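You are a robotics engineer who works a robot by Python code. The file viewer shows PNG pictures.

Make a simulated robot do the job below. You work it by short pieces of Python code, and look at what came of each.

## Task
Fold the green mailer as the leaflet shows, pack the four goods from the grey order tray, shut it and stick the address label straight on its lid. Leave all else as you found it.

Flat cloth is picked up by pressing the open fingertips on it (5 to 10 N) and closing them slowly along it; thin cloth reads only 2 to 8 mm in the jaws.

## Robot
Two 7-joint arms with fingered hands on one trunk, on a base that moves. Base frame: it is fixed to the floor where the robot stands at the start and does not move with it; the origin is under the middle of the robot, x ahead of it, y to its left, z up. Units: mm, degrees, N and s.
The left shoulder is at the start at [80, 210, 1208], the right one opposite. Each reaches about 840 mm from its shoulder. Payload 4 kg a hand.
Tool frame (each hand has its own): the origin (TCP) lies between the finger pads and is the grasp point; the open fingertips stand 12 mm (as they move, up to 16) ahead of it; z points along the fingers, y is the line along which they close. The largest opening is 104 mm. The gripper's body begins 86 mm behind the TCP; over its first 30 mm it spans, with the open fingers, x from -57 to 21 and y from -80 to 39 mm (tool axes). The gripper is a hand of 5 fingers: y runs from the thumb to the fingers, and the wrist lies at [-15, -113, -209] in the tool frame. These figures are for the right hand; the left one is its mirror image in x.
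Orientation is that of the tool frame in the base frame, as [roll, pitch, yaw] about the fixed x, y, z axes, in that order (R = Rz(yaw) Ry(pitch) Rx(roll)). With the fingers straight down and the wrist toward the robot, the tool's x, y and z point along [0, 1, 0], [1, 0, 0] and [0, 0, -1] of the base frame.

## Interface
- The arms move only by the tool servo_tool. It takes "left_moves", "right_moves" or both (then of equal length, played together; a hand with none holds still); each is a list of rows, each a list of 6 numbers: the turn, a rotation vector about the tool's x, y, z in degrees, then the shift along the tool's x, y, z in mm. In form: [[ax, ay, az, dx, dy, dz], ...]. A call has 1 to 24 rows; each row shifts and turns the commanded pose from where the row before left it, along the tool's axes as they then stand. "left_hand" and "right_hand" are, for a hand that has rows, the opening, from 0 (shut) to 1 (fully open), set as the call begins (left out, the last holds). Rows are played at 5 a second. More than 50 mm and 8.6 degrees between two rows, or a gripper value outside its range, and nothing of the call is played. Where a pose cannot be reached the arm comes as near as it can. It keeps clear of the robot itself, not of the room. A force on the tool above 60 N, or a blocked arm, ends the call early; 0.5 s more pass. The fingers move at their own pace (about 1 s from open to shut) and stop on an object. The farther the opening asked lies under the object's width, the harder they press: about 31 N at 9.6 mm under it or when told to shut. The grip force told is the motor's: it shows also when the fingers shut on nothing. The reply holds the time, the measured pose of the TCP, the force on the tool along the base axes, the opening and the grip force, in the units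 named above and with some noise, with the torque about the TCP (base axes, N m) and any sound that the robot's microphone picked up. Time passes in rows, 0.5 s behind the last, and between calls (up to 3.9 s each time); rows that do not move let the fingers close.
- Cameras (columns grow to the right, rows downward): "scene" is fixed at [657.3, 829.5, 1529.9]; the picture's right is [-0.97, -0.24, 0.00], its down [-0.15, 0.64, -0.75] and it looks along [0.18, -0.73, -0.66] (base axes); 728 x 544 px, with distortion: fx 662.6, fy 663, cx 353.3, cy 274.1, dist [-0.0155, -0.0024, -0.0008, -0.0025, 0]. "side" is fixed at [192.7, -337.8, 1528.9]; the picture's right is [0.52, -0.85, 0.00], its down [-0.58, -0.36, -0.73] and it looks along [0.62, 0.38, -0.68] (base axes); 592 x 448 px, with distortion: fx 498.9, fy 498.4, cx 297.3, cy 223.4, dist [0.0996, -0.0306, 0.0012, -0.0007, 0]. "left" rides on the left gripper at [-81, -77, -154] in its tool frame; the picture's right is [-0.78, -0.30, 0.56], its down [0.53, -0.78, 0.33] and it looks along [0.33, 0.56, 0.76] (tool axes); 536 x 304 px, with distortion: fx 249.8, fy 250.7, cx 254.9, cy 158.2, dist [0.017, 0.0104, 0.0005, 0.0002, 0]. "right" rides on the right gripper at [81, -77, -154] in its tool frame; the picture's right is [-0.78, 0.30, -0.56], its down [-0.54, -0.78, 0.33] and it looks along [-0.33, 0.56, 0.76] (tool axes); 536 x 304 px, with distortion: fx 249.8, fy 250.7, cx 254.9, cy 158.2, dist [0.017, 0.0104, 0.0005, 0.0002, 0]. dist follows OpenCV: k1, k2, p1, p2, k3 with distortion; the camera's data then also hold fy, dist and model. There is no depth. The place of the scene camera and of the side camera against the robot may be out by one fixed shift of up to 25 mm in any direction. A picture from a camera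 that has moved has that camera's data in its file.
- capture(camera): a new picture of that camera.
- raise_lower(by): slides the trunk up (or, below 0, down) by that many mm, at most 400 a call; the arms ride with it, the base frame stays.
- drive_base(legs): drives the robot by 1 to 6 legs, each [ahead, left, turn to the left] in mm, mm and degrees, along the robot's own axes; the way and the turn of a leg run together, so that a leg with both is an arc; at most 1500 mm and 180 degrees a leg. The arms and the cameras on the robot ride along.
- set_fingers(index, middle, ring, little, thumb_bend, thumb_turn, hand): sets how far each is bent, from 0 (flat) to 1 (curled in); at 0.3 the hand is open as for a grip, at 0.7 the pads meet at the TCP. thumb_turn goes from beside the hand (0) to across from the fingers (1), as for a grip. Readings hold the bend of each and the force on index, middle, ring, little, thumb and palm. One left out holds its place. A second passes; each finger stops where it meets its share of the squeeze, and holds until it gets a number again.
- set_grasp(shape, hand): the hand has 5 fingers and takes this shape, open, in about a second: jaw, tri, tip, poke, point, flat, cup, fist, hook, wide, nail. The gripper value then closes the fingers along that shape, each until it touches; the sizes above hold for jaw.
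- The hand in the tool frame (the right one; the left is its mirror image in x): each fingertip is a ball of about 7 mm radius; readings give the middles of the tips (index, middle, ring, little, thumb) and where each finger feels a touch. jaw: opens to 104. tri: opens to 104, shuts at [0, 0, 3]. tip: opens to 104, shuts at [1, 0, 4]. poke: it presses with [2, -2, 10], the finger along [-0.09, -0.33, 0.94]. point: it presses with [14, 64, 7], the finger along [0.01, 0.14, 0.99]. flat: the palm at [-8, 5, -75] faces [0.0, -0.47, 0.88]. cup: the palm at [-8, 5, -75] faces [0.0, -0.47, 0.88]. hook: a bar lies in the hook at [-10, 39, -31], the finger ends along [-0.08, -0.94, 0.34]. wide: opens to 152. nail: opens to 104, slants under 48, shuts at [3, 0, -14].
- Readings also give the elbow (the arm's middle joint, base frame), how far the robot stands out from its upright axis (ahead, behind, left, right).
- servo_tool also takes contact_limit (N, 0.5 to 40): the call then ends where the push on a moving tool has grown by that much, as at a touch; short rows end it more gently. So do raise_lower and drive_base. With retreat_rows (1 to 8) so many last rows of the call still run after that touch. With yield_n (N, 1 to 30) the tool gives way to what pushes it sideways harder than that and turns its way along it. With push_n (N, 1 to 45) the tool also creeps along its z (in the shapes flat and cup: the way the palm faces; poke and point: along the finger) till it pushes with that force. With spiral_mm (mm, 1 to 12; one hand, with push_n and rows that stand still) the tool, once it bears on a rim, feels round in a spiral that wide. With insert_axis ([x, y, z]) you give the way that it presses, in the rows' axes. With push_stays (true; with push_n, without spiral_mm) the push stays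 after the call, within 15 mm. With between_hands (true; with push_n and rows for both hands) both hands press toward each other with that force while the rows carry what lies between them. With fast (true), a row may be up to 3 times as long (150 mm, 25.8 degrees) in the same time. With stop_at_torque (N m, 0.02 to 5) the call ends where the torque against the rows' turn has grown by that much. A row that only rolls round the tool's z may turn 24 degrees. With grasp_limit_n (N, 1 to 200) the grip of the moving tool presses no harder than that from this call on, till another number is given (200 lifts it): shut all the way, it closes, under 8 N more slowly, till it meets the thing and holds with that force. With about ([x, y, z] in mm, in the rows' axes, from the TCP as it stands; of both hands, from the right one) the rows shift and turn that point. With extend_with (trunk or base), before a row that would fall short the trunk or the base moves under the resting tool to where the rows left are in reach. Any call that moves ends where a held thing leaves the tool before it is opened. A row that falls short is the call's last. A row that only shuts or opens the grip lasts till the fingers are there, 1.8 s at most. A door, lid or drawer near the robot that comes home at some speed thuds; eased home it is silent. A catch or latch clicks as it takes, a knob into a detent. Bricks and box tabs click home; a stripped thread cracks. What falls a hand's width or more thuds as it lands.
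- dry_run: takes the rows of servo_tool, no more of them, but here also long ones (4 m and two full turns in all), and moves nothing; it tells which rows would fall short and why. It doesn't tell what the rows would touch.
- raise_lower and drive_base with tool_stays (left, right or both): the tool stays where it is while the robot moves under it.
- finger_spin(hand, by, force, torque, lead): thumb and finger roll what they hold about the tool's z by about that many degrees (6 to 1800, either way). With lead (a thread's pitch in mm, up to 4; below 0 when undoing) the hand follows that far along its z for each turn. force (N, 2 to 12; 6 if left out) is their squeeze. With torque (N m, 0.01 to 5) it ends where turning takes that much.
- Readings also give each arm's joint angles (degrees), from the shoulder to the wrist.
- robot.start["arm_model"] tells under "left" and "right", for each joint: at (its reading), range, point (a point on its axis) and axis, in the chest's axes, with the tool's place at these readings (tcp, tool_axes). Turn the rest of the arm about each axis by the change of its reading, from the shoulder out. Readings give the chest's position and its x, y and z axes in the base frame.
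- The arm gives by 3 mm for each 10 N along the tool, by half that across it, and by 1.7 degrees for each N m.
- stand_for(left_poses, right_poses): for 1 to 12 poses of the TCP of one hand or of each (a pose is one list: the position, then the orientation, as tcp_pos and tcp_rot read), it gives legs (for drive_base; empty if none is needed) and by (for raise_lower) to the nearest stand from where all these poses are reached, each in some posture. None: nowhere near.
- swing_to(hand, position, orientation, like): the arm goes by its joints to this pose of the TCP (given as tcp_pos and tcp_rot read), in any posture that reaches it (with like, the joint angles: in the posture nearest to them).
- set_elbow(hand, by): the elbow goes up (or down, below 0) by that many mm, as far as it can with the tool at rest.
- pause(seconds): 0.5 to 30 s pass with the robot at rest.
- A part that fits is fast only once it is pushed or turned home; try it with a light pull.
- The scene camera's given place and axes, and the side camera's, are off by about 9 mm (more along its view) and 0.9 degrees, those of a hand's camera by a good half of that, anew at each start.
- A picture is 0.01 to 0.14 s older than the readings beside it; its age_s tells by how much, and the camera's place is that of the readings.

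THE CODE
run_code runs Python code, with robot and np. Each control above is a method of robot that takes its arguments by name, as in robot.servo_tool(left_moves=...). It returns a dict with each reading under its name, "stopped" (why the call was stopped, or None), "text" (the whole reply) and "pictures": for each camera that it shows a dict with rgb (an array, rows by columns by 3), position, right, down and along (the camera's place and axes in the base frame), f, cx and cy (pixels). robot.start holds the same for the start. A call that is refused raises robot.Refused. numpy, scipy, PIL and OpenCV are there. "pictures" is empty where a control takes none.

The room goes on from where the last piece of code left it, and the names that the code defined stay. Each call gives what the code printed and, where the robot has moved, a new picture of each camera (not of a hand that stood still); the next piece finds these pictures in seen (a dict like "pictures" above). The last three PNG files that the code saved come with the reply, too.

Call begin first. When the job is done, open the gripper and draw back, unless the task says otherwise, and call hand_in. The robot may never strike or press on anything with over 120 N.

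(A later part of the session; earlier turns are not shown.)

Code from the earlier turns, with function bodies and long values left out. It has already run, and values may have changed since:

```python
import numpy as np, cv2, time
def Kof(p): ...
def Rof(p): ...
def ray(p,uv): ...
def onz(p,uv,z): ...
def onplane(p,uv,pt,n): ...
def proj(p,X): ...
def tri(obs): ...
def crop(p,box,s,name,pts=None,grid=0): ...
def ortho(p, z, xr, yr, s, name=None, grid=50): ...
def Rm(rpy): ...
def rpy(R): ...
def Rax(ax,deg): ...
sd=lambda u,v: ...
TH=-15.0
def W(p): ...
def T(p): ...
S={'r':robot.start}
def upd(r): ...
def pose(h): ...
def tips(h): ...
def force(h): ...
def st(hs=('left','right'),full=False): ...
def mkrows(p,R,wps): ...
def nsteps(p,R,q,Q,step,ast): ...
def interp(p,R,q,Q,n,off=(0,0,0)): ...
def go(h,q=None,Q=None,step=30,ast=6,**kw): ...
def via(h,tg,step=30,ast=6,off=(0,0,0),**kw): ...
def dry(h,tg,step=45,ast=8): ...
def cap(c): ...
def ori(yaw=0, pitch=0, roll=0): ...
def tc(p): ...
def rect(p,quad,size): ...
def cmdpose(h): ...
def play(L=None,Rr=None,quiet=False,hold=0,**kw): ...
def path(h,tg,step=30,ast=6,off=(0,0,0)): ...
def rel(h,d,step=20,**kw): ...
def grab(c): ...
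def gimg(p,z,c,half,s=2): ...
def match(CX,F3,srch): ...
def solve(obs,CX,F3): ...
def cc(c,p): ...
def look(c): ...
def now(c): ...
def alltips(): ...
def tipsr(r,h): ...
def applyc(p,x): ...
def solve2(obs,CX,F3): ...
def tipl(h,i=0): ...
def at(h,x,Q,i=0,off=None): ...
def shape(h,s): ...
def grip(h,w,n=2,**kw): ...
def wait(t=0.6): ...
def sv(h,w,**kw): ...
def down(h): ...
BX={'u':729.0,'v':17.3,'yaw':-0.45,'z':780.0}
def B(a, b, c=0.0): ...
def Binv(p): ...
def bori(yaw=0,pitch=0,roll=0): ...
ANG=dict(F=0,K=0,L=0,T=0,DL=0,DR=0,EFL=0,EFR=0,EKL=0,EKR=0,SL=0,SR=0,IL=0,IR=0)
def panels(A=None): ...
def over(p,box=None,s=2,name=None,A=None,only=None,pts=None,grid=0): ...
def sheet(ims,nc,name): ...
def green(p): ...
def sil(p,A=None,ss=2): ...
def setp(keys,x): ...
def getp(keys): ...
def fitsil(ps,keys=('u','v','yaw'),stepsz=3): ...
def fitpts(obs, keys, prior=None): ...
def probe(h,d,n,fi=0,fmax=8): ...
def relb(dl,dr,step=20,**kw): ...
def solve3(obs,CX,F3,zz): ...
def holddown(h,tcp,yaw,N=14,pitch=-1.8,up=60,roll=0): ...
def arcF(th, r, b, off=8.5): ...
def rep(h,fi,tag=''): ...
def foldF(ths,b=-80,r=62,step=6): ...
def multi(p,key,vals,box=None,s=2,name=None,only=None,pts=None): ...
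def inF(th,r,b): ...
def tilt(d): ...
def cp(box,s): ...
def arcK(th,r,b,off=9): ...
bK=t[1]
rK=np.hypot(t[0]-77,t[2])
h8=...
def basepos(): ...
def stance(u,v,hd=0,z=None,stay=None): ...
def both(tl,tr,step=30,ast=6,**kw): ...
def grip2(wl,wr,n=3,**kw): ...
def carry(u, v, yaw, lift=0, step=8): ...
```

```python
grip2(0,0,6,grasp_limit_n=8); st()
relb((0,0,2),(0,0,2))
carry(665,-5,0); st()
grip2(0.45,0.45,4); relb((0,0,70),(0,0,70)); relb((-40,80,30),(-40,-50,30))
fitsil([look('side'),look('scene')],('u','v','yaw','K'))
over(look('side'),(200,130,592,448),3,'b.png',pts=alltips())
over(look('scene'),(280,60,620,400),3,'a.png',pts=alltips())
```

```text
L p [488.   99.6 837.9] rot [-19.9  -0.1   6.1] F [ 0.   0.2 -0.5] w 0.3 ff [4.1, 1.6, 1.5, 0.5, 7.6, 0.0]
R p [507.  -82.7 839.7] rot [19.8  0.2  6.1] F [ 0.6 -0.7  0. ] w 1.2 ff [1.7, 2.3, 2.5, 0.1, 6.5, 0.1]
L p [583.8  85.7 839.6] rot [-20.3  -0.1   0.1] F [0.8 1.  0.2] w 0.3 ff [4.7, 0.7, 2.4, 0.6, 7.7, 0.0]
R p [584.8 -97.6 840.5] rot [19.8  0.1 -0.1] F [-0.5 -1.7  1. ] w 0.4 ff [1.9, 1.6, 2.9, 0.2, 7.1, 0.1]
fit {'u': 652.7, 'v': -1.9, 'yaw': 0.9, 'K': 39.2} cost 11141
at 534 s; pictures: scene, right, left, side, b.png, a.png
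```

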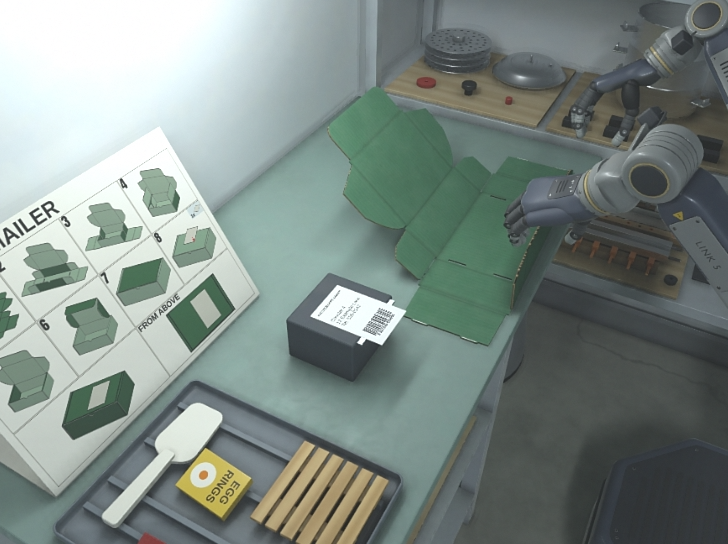

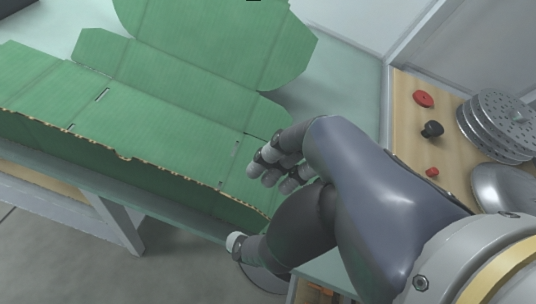

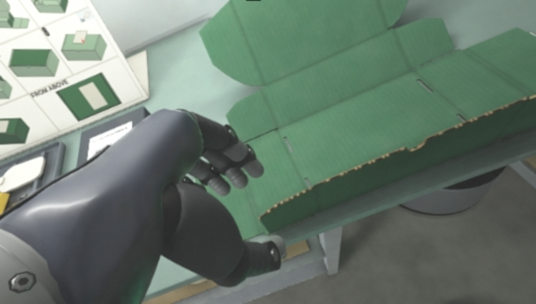

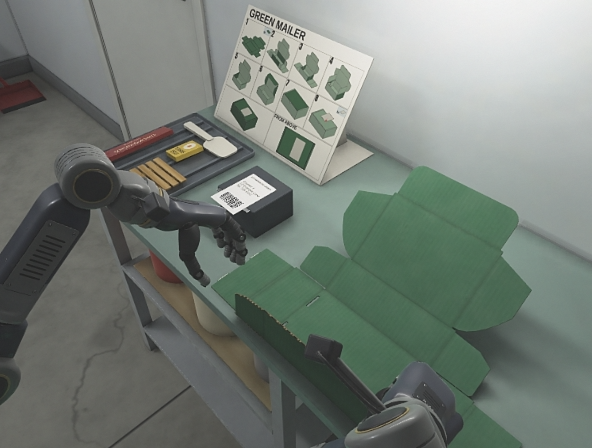

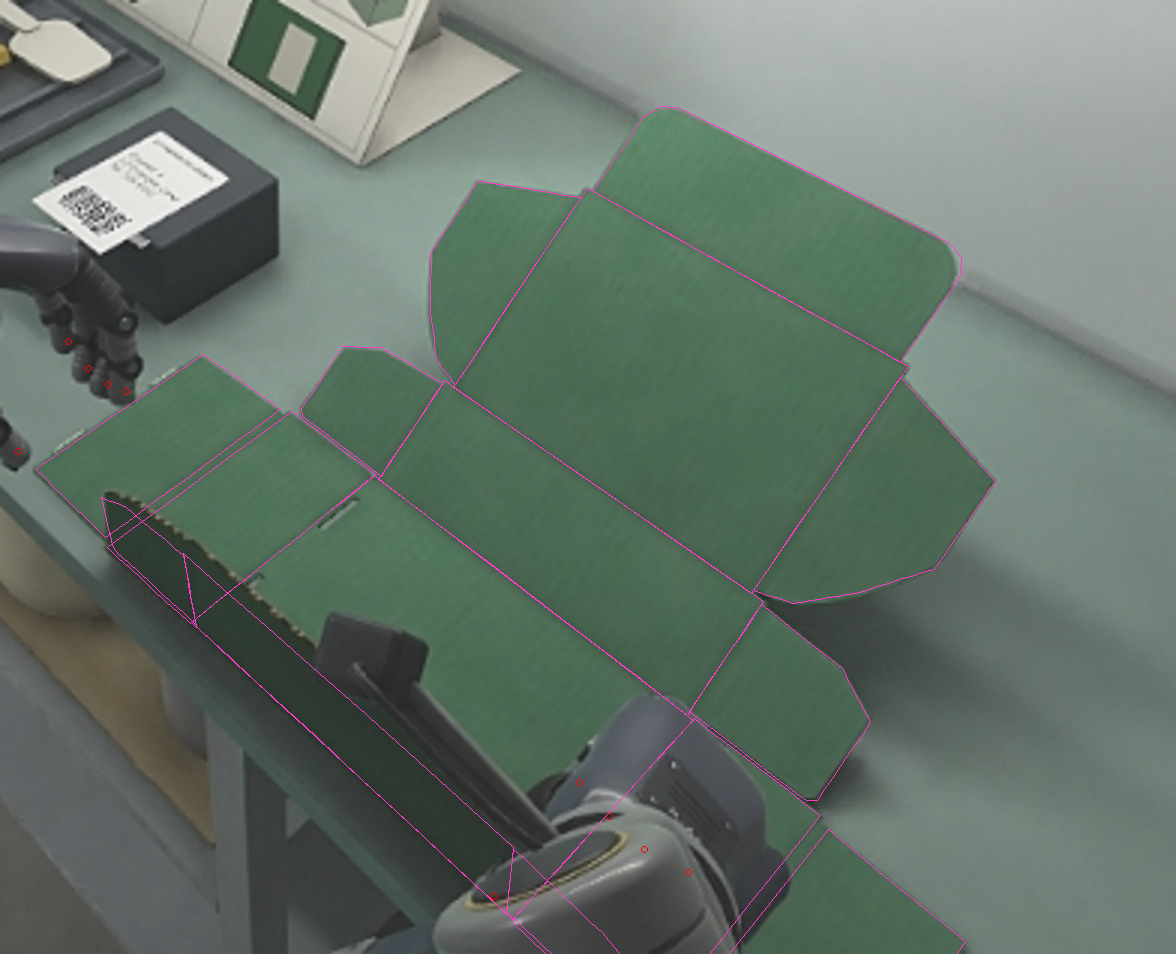

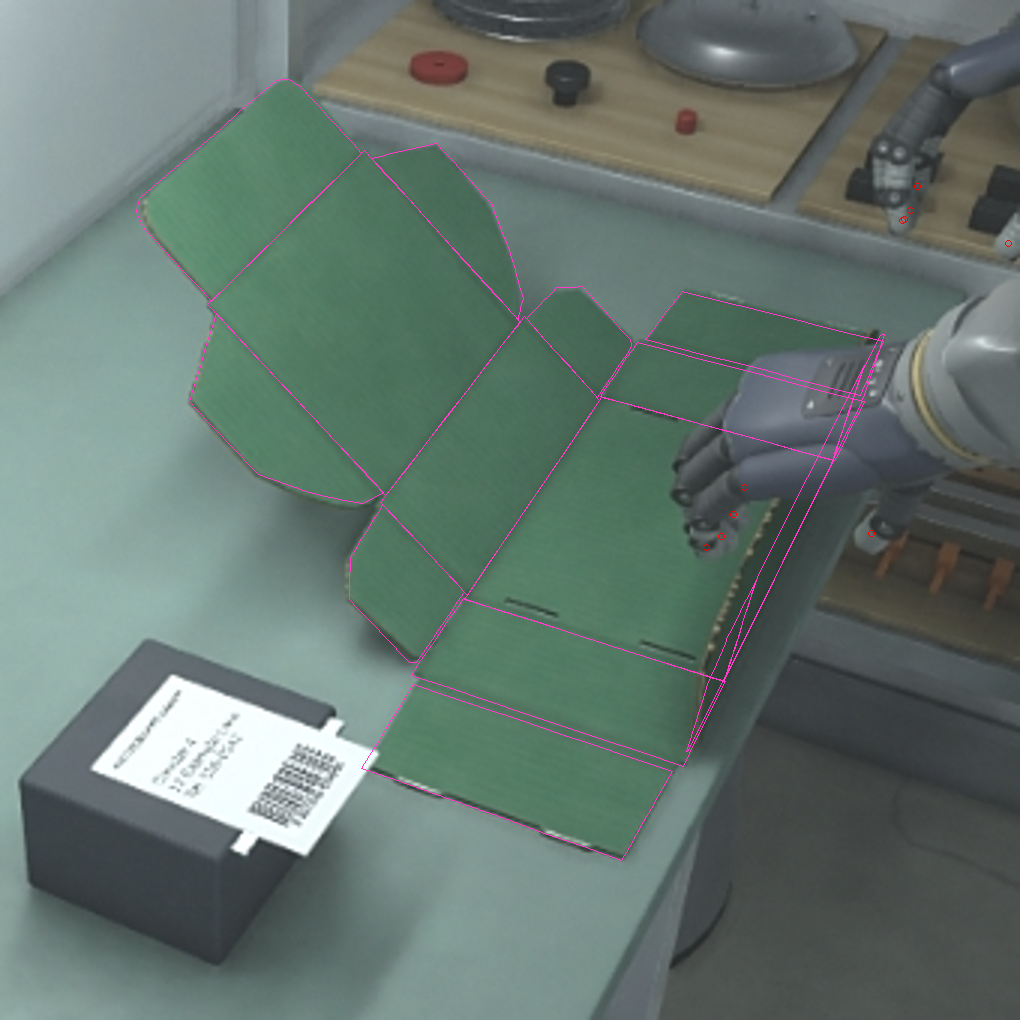

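```python
ANG['F']=91
via('right',[((640,-150,1060),ori(0,-10))]); shape('right','hook'); upd(robot.set_fingers(little=0.2,hand='right'))
via('left',[(B(0,240,130),bori(-20))]); shape('left','tri'); grip('left',0.85,2)
stance(140,40,0,1210,stay='both')
holddown('left',(0,240),-20,N=20,pitch=-1.5,up=0)
bK=-30
Q=bori(0,-3)
via('right',[at('right',B(260,bK,290),Q),at('right',arcK(42,325,bK),Q),at('right',arcK(37,320,bK,14),Q),at('right',arcK(37,279,bK,14),Q)],step=20,hold=2); rep('right',0); st(full=True)
over(look('scene'),(280,40,620,400),3,'a.png',pts=alltips())
```

```text
base [ 142.3   42.2    0.1 1212.9]
hold [0.0, 8.8, 0.1, 0.0, 11.6, 0.0] [-4.2 -0.2 20.6]
  >> right hand out of reach, approached as far as the arm can: row 20 (row 20: joint 4 at its end (1 is at the shoulder); short by 16.0 mm and 0.0 degrees)
 tip [303.2 -29.8 215.9] F [-0.3 -1.5 -0.9] [0.0, 0.0, 0.1, 0.1, 0.1, 0.1] | other [ 1.3 -1.7 19.1]
L p [653.2 237.1 793.8] rot [  0.3  -1.3 -18.6] F [ 1.3 -1.7 19.1] w 88.7 ff [0.1, 6.1, 0.0, 0.1, 13.9, 0.1]
   j [15.3, 11.3, -10.5, 91.7, 17.5, -67.4, -25.0] elbow [255.  264.8 913.6] 
   tips [[697.7, 212.5, 790.9], [702.8, 228.6, 792.6], [653.8, 263.3, 851.5], [656.4, 273.9, 856.8], [600.9, 254.6, 789.3]]
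R p [924.9 -35.9 977.6] rot [-0.  -3.3  0.9] F [-0.3 -1.5 -0.9] w 35.7 ff [0.0, 0.0, 0.1, 0.1, 0.1, 0.1]
   j [-14.6, 79.9, 26.3, 15.7, -31.7, -54.0, 8.9] elbow [ 499.5  -86.2 1142.4] 
   tips [[956.3, -26.8, 995.9], [961.2, -45.5, 989.8], [956.4, -64.7, 994.6], [963.0, -81.4, 997.9], [970.8, 13.3, 1022.1]]
at 554 s; pictures: scene, right, left, side, a.png
```

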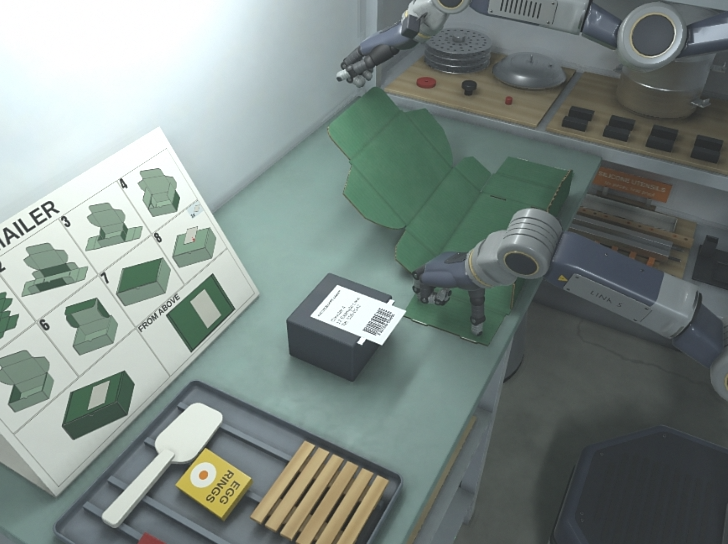

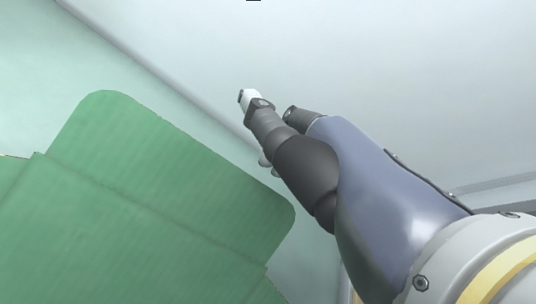

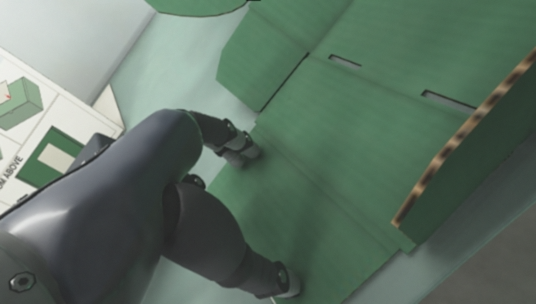

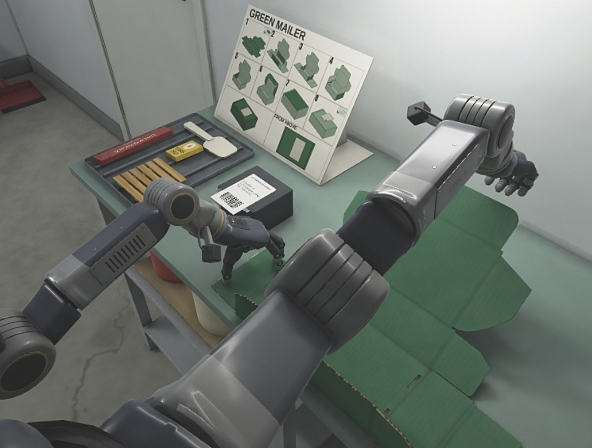

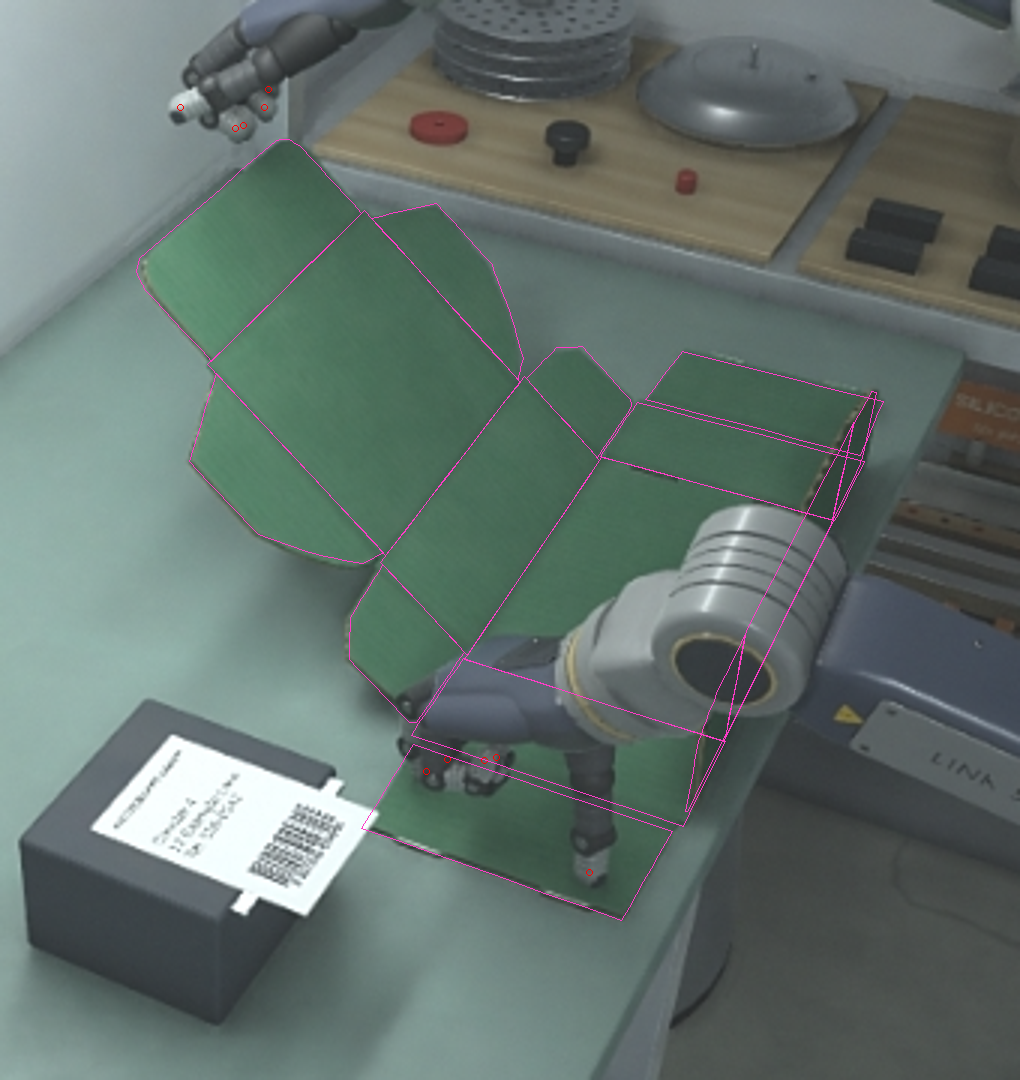

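```python
h9=r'''
def play(L=None,Rr=None,quiet=False,hold=0,**kw):
    rows={}
    for h,w in (('left',L),('right',Rr)):
        if w: rows[h]=mkrows(*cmdpose(h),w)
    n=max(len(v) for v in rows.values())+hold
    for h in rows: rows[h]+= [[0.]*6]*(n-len(rows[h]))
    for i in range(0,n,24):
        r=upd(robot.servo_tool(**{h+'_moves':v[i:i+24] for h,v in rows.items()},**kw))
        bad=False
        for ln in r['text'].split('\n'):
            if any(w in ln.lower() for w in ('sound','click','thud','heard','short','crack','microphone','reach')) and not ln.startswith('stopped'):
                print('  >>',ln); bad=bad or 'reach' in ln
        if bad: raise RuntimeError('out of reach')
        if r['stopped']:
            if not quiet: print('stopped:',r['stopped'])
            if 'contact_limit' not in kw and 'stop_at_torque' not in kw and 'held thing' not in r['stopped']: raise RuntimeError('stopped')
            break
    return r
'''
open('h9.py','w').write(h9); exec(h9)
rel('right',(-30,0,25)); rel('left',(0,0,8))
stance(200,40,0,1200,stay='both')
upd(robot.set_fingers(little=0.2,hand='right'))
holddown('left',(0,240),-20,N=20,pitch=-1.0,up=0)
Q=bori(0,-3)
via('right',[at('right',arcK(42,320,bK),Q),at('right',arcK(37,315,bK,14),Q),at('right',arcK(37,279,bK,14),Q)],step=15,hold=2); rep('right',0); st(full=True)
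over(look('scene'),(280,40,620,400),3,'a.png',pts=alltips())
```

```text
base [ 202.1   36.9    0.3 1199.5]
hold [0.1, 7.0, 0.0, 0.0, 13.6, 0.1] [-3.9  0.5 20.6]
 tip [306.8 -31.  156.4] F [-0.6  0.5 -0.6] [0.0, 0.0, 0.1, 0.0, 0.1, 0.1] | other [-5.6  0.8 22.3]
L p [650.4 238.5 794. ] rot [  0.3  -1.  -18.8] F [-5.6  0.8 22.3] w 89.2 ff [0.0, 7.3, 0.0, 0.1, 13.8, 0.0]
   j [17.9, 0.9, -9.8, 104.8, 17.1, -71.4, -27.8] elbow [263.3 246.9 902.4] 
   tips [[695.8, 213.5, 791.0], [702.2, 230.7, 791.0], [650.4, 264.7, 850.6], [653.6, 275.7, 854.6], [600.6, 254.7, 789.9]]
R p [928.4 -37.1 918.2] rot [ 0.  -3.   0.9] F [-0.6  0.5 -0.6] w 35.7 ff [0.0, 0.0, 0.1, 0.0, 0.1, 0.1]
   j [-22.0, 62.5, 27.3, 42.7, -26.7, -61.2, 3.3] elbow [ 516.4  -61.3 1046. ] 
   tips [[959.9, -28.0, 936.4], [964.8, -46.6, 930.2], [960.0, -65.9, 935.1], [980.4, -84.8, 939.8], [974.5, 12.2, 962.4]]
at 566 s; pictures: scene, right, side, a.png
```

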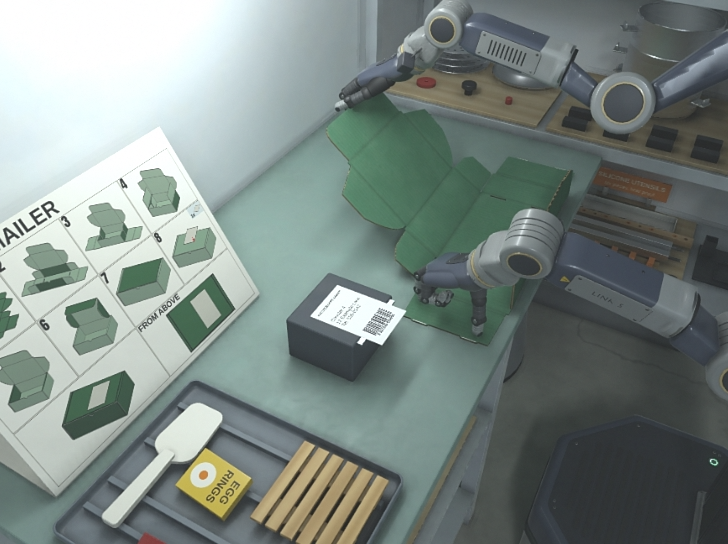

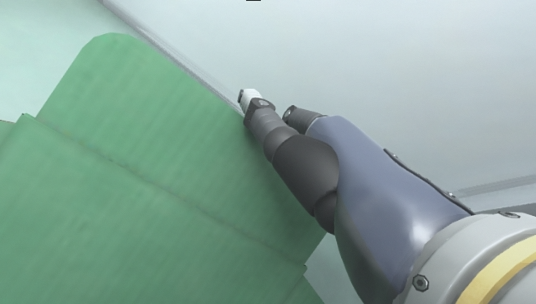

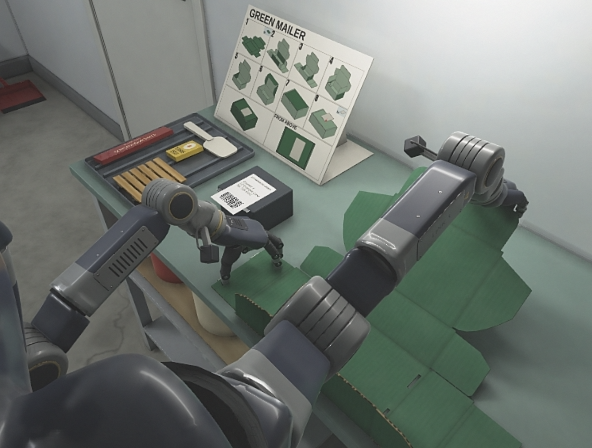

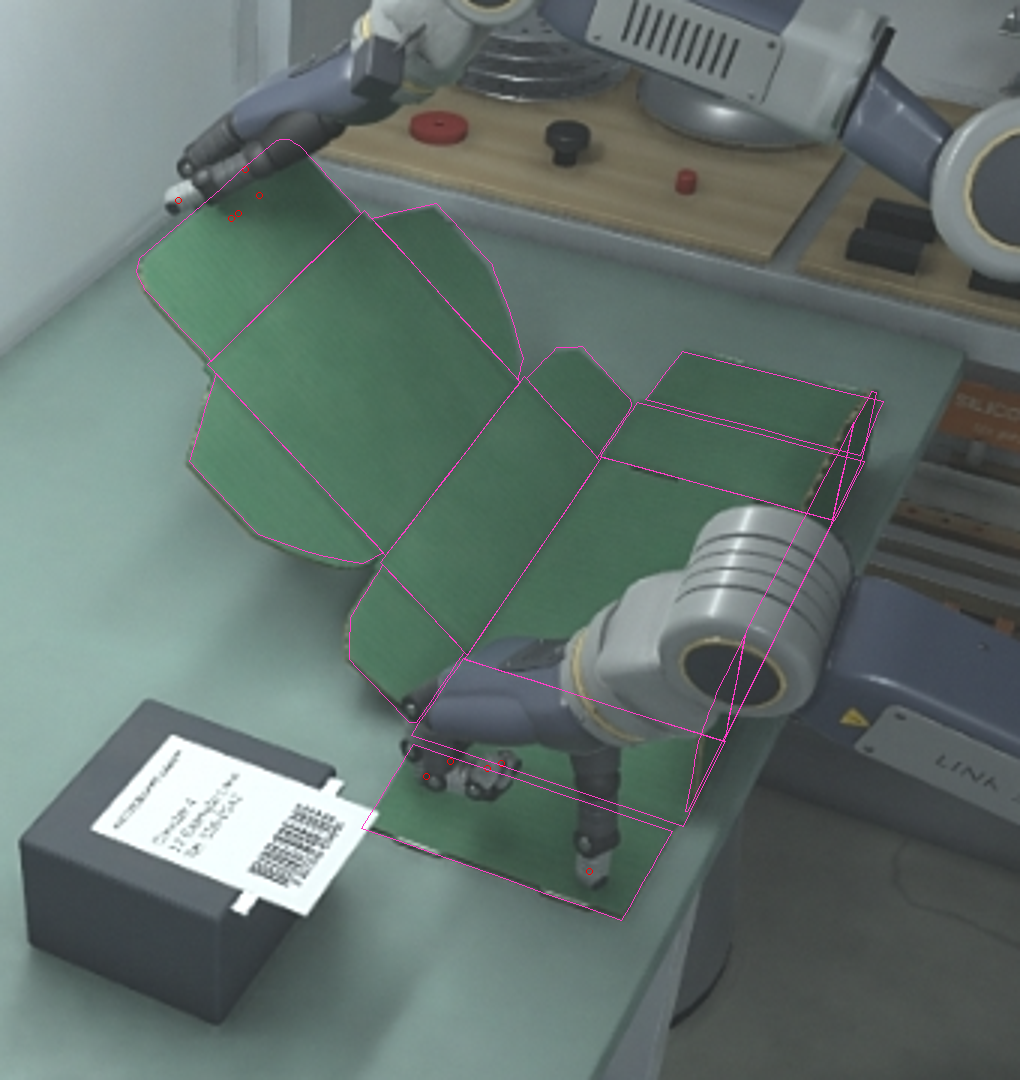

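```python
def foldK(ths,r=276,step=14):
    for th in ths:
        via('right',[at('right',arcK(th,r,bK),bori(0,max(-20,3-th*0.3)))],step=step,hold=1); rep('right',0,th)
foldK([45,55,65,75])
stance(30,40,0,1230,stay='both')
rel('left',(0,0,0),push_n=20,push_stays=True,hold=4); st()
foldK([85,95,105,115])
over(look('scene'),(380,20,728,400),2.8,'a.png',pts=alltips(),A=dict(K=102,L=16,T=3))
```

```text
45 tip [280.4 -29.7 190.9] F [-0.1  0.8 -0.1] [0.1, 0.0, 0.0, 0.0, 0.0, 0.0] | other [-5.8  1.  20.3]
55 tip [242.8 -31.  220.5] F [-0.5 -0.  -0.2] [0.2, 0.0, 0.3, 0.1, 0.1, 0.1] | other [-4.5 -0.1 19.2]
65 tip [201.4 -29.6 245.7] F [ 0.1 -0.1 -0.6] [0.2, 0.1, 0.2, 0.0, 0.0, 0.0] | other [-3.9  1.1 20. ]
75 tip [156.8 -28.5 265.2] F [ 0.5 -0.4 -0.3] [0.3, 0.1, 0.4, 0.0, 0.0, 0.1] | other [-3.9  0.8 20.1]
base [  29.5   44.7    0.4 1229.6]
L p [651.2 238.1 793.3] rot [  0.3  -1.1 -18.9] F [-3.9 -1.3 20.3] w 89.8 ff [0.1, 6.2, 0.0, 0.0, 14.3, 0.0]
R p [ 784.3  -36.6 1019.3] rot [ -0.1 -19.5   1.1] F [0.7 0.7 0.3] w 35.7 ff [0.0, 0.0, 0.4, 0.0, 0.0, 0.0]
85 tip [110.1 -29.8 273.7] F [ 0.7  0.2 -0.4] [0.2, 0.0, 0.7, 0.0, 0.0, 0.0] | other [-3.  -0.3 19.5]
95 tip [ 62.4 -30.6 274.7] F [ 1.5  0.6 -0.1] [0.1, 0.0, 0.8, 0.0, 0.0, 0.1] | other [-3.1 -1.1 20.4]
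105 tip [ 13.7 -29.2 269.1] F [-0.1 -0.4 -0.7] [0.1, 0.0, 0.8, 0.0, 0.1, 0.1] | other [-2.8 -1.6 19.6]
115 tip [-32.  -31.6 254.5] F [ 0.2 -0.7 -0.1] [0.1, 0.0, 0.7, 0.1, 0.1, 0.0] | other [-3.4 -0.9 20.3]
at 583 s; pictures: scene, right, side, a.png
```

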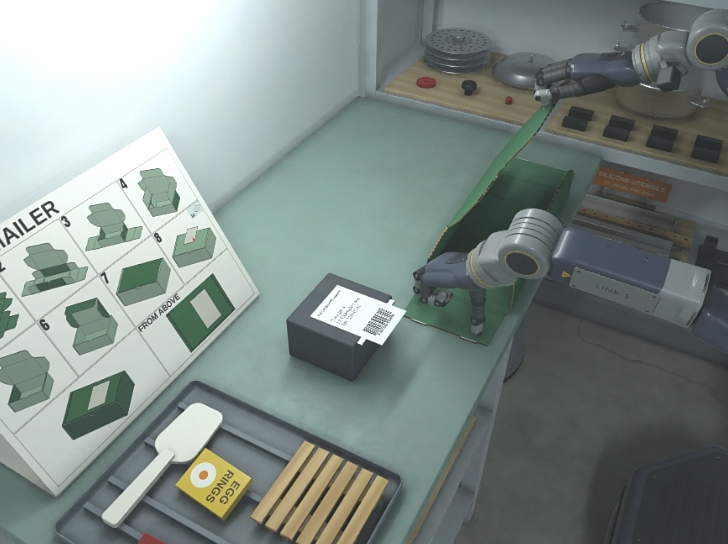

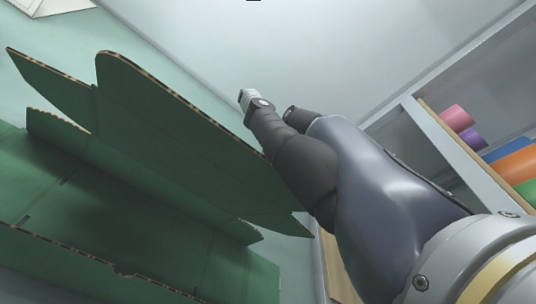

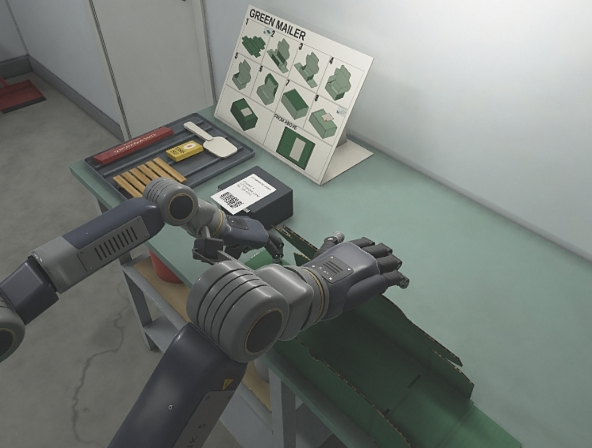

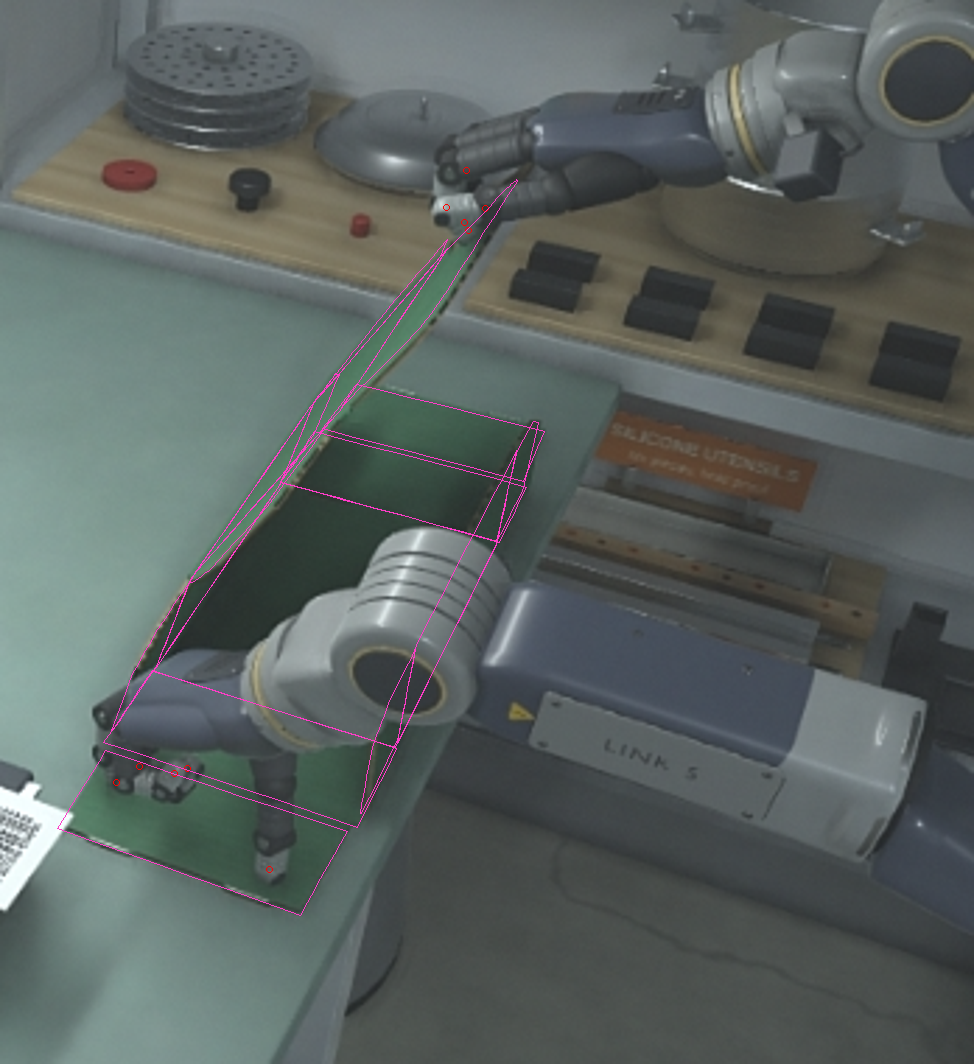

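```python
foldK([124,132,139],step=10); wait(1)
a=multi(look('left'),'K',[120,125,130],(200,0,536,304),2,only=['EKL','K'])
foldK([128,115,104,96,88])
via('right',[at('right',arcK(85,330,bK),bori(0,-20))],step=12,hold=1); rep('right',0)
rel('right',(-40,-100,30))
b=multi(look('left'),'K',[85,90,95,100],(200,0,536,304),2,only=['EKL','K'])
sheet([a,b],2,'b.png'); ANG.update(K=90,L=3)
over(look('scene'),(380,20,728,400),2.8,'a.png')
over(look('side'),(200,130,592,448),3,'c.png')
```

```text
124 tip [-70.6 -28.8 234.2] F [-0.4 -0.5  1. ] [0.1, 0.0, 0.7, 0.1, 0.0, 0.1] | other [-2.3 -1.4 19.6]
132 tip [-99.1 -30.9 212.1] F [1.  0.6 1.4] [0.0, 0.1, 0.7, 0.0, 0.0, 0.1] | other [-3.2 -0.2 19.7]
139 tip [-125.7  -30.2  188. ] F [ 0.6 -0.   1.8] [0.1, 0.1, 0.8, 0.0, 0.0, 0.0] | other [-3.1  0.5 18.2]
128 tip [-86.5 -29.5 222.3] F [1.8 0.2 0.5] [0.0, 0.1, 0.4, 0.0, 0.0, 0.1] | other [-2.6  0.7 20.3]
115 tip [-31.5 -29.6 253.7] F [-0.6  0.3  0. ] [0.1, 0.0, 0.1, 0.1, 0.0, 0.1] | other [-2.9  0.3 21. ]
104 tip [ 18.3 -31.  269.2] F [-0.6  0.6  0.3] [0.0, 0.0, 0.2, 0.0, 0.1, 0.0] | other [-3.3 -1.4 19.4]
96 tip [ 56.9 -28.  276.2] F [0.7 1.1 0.5] [0.0, 0.0, 0.0, 0.0, 0.0, 0.1] | other [-3.2 -0.  19.4]
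88 tip [ 96.  -31.  276.8] F [-0.1  0.3  0.8] [0.0, 0.1, 0.0, 0.0, 0.0, 0.1] | other [-3.9 -0.7 19.7]
 tip [114.8 -28.8 327.6] F [ 0.6 -0.   0.5] [0.0, 0.0, 0.1, 0.0, 0.1, 0.0] | other [-3.1  0.4 19.5]
at 597 s; pictures: scene, right, side, b.png, a.png, c.png
```

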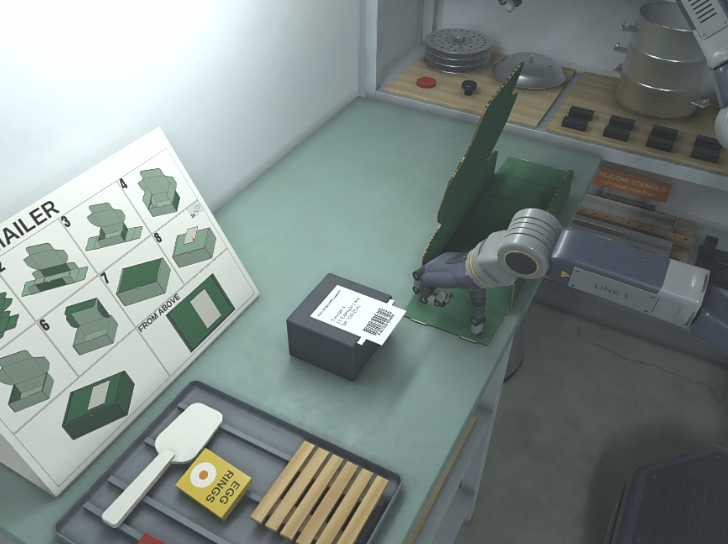

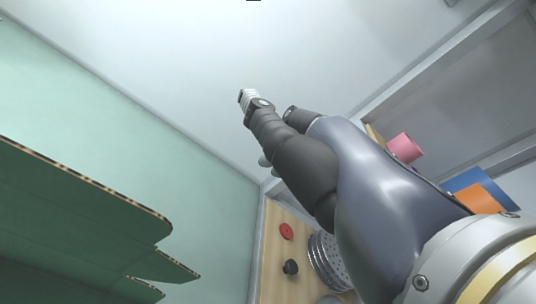

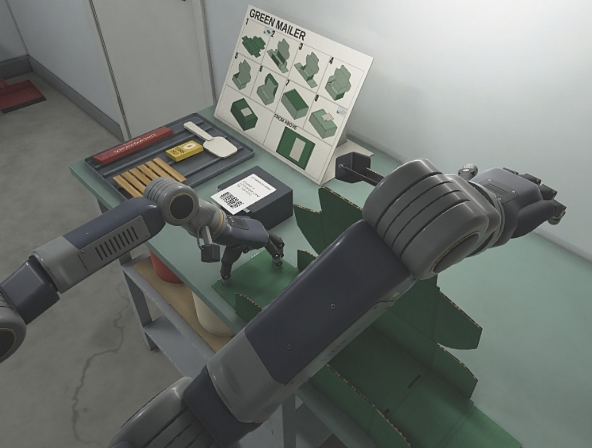

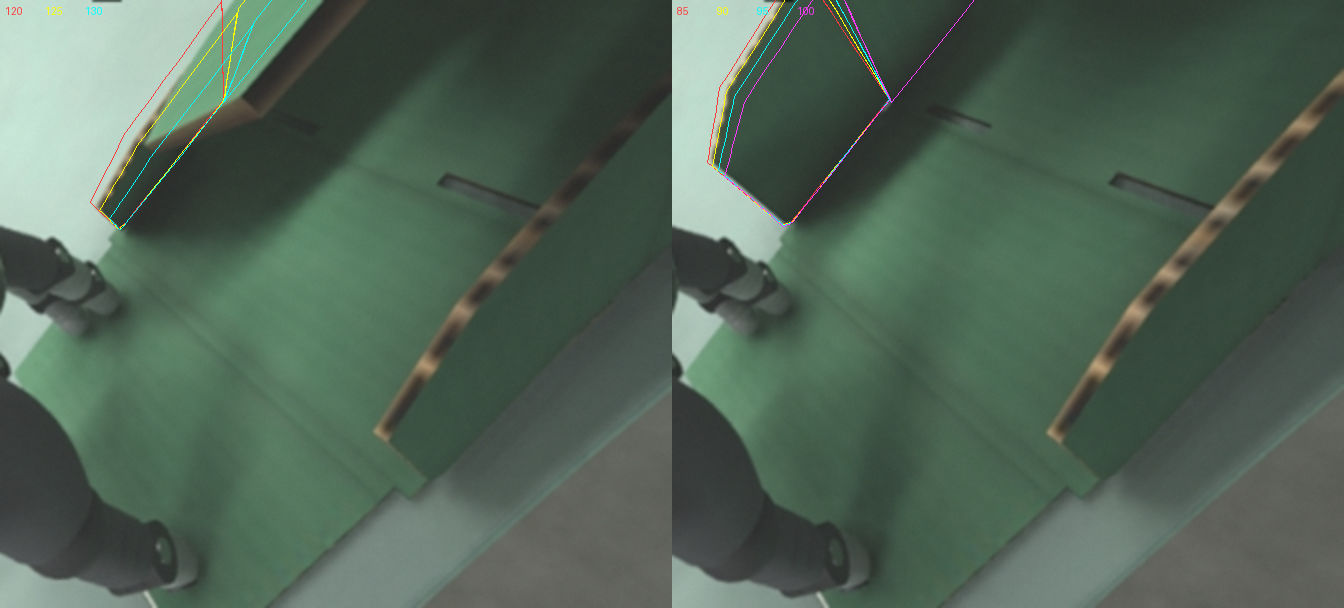

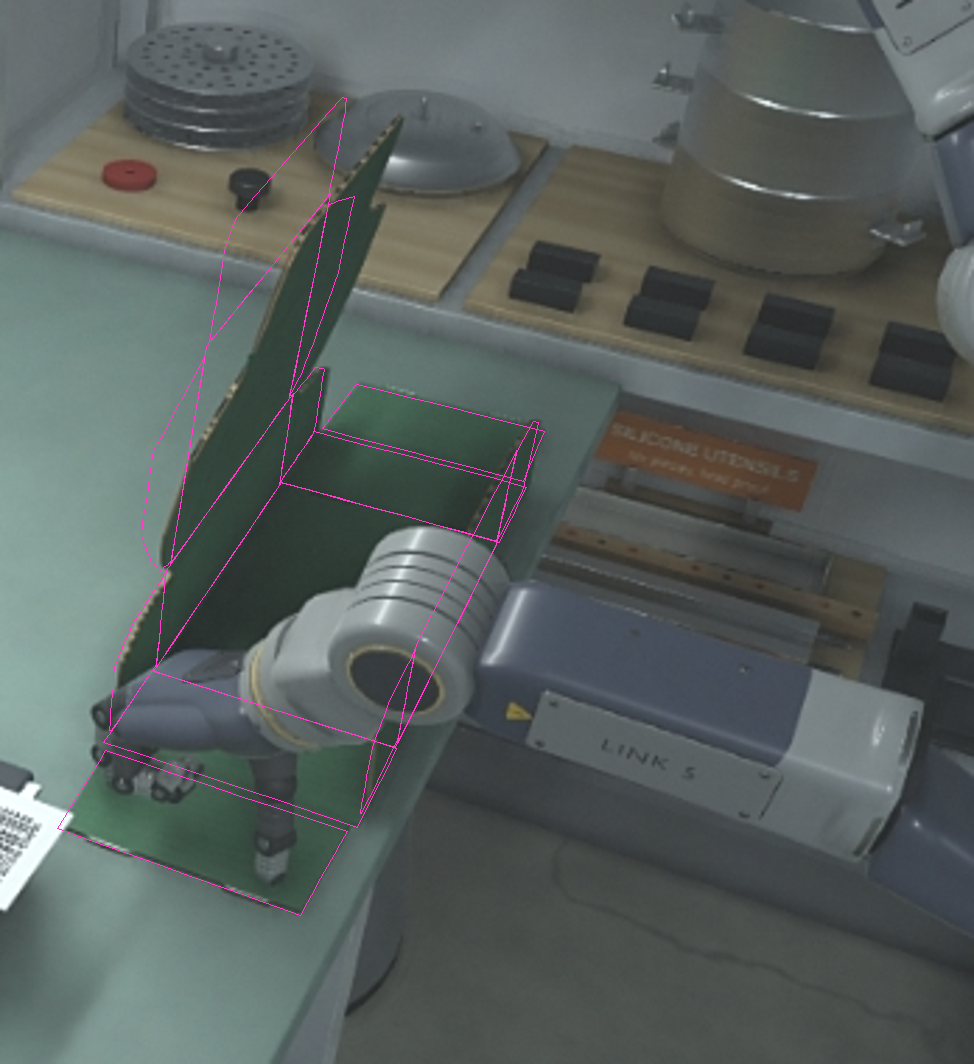

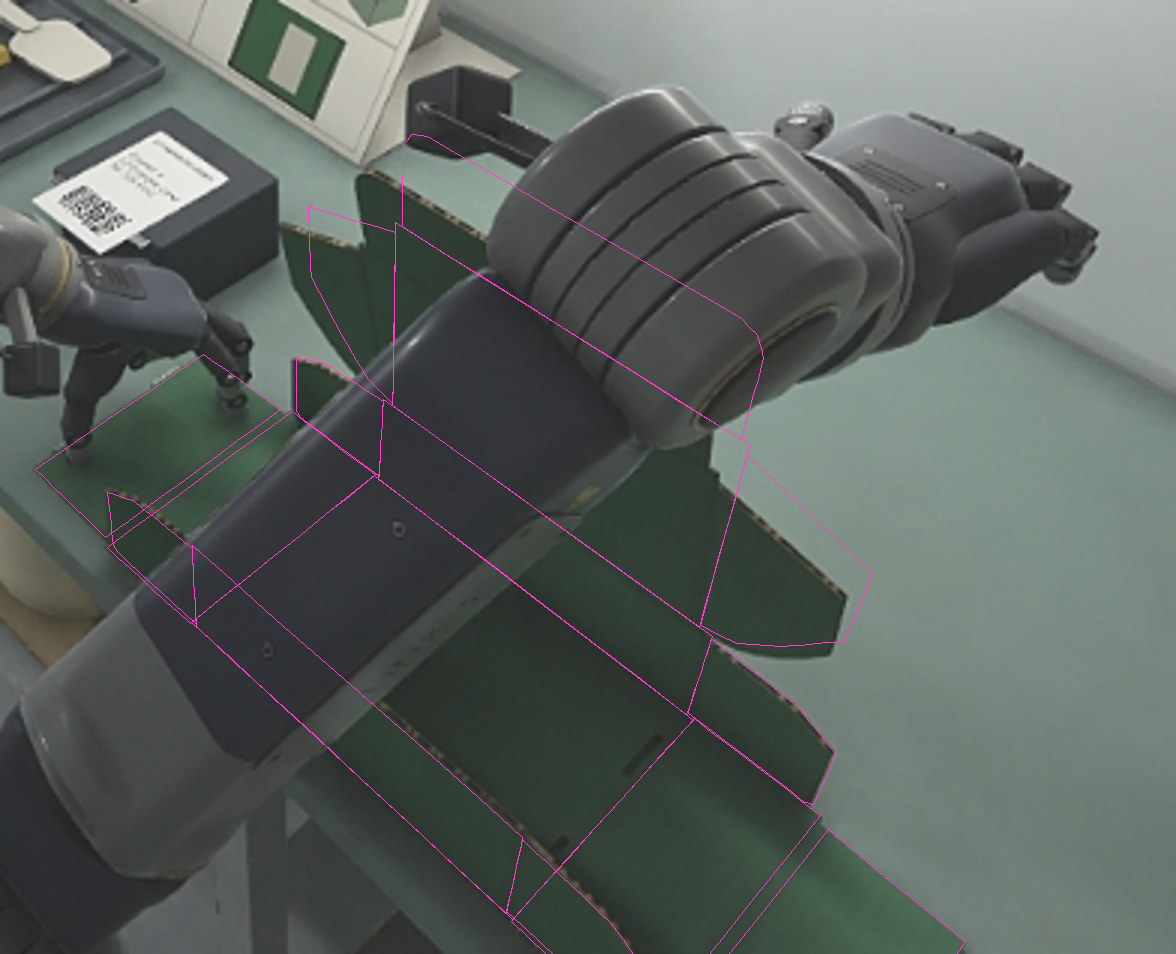

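```python
ANG.update(K=90,L=12,T=0)
rel('left',(0,0,110))
via('right',[((560,-200,1110),ori(0,-15)),((560,-170,960),ori(0,0))])
for h in ('left','right'): shape(h,'jaw')
grip2(0.45,0.45)
fitsil([look('side'),look('scene')],('u','v','yaw','L'))
both([(B(-77,92,130),bori(0,0,-20)),(B(-77,92,55),bori(0,0,-20))],[(B(-77,-92,130),bori(0,0,20)),(B(-77,-92,55),bori(0,0,20))],step=15,hold=1)
grip2(0,0,6,grasp_limit_n=8); relb((0,0,1),(0,0,1))
carry(604,62,0,step=6); st()
grip2(0.45,0.45,4); relb((0,0,70),(0,0,70)); relb((-40,90,30),(-40,-110,30))
fitsil([look('side'),look('scene')],('u','v','yaw'))
over(look('side'),(150,130,542,448),3,'b.png')
over(look('right'),s=2.5,name='a.png')
```

```text
fit {'u': 652.4, 'v': -5.9, 'yaw': 0.0, 'L': 34.8} cost 16631
L p [525.8 154.1 836.1] rot [-19.9   0.   -0.1] F [ 0.  -0.1  1.5] w 0.0 ff [8.1, 0.6, 0.6, 0.4, 9.3, 0.0]
R p [526.3 -30.4 836.6] rot [19.7 -0.1  0.1] F [-1.7  0.2  1.1] w 0.0 ff [3.1, 1.4, 1.7, 0.7, 7.4, 0.0]
fit {'u': 376.1, 'v': 266.9, 'yaw': -92.1} cost 11767
at 622 s; pictures: scene, right, left, side, b.png, a.png
```

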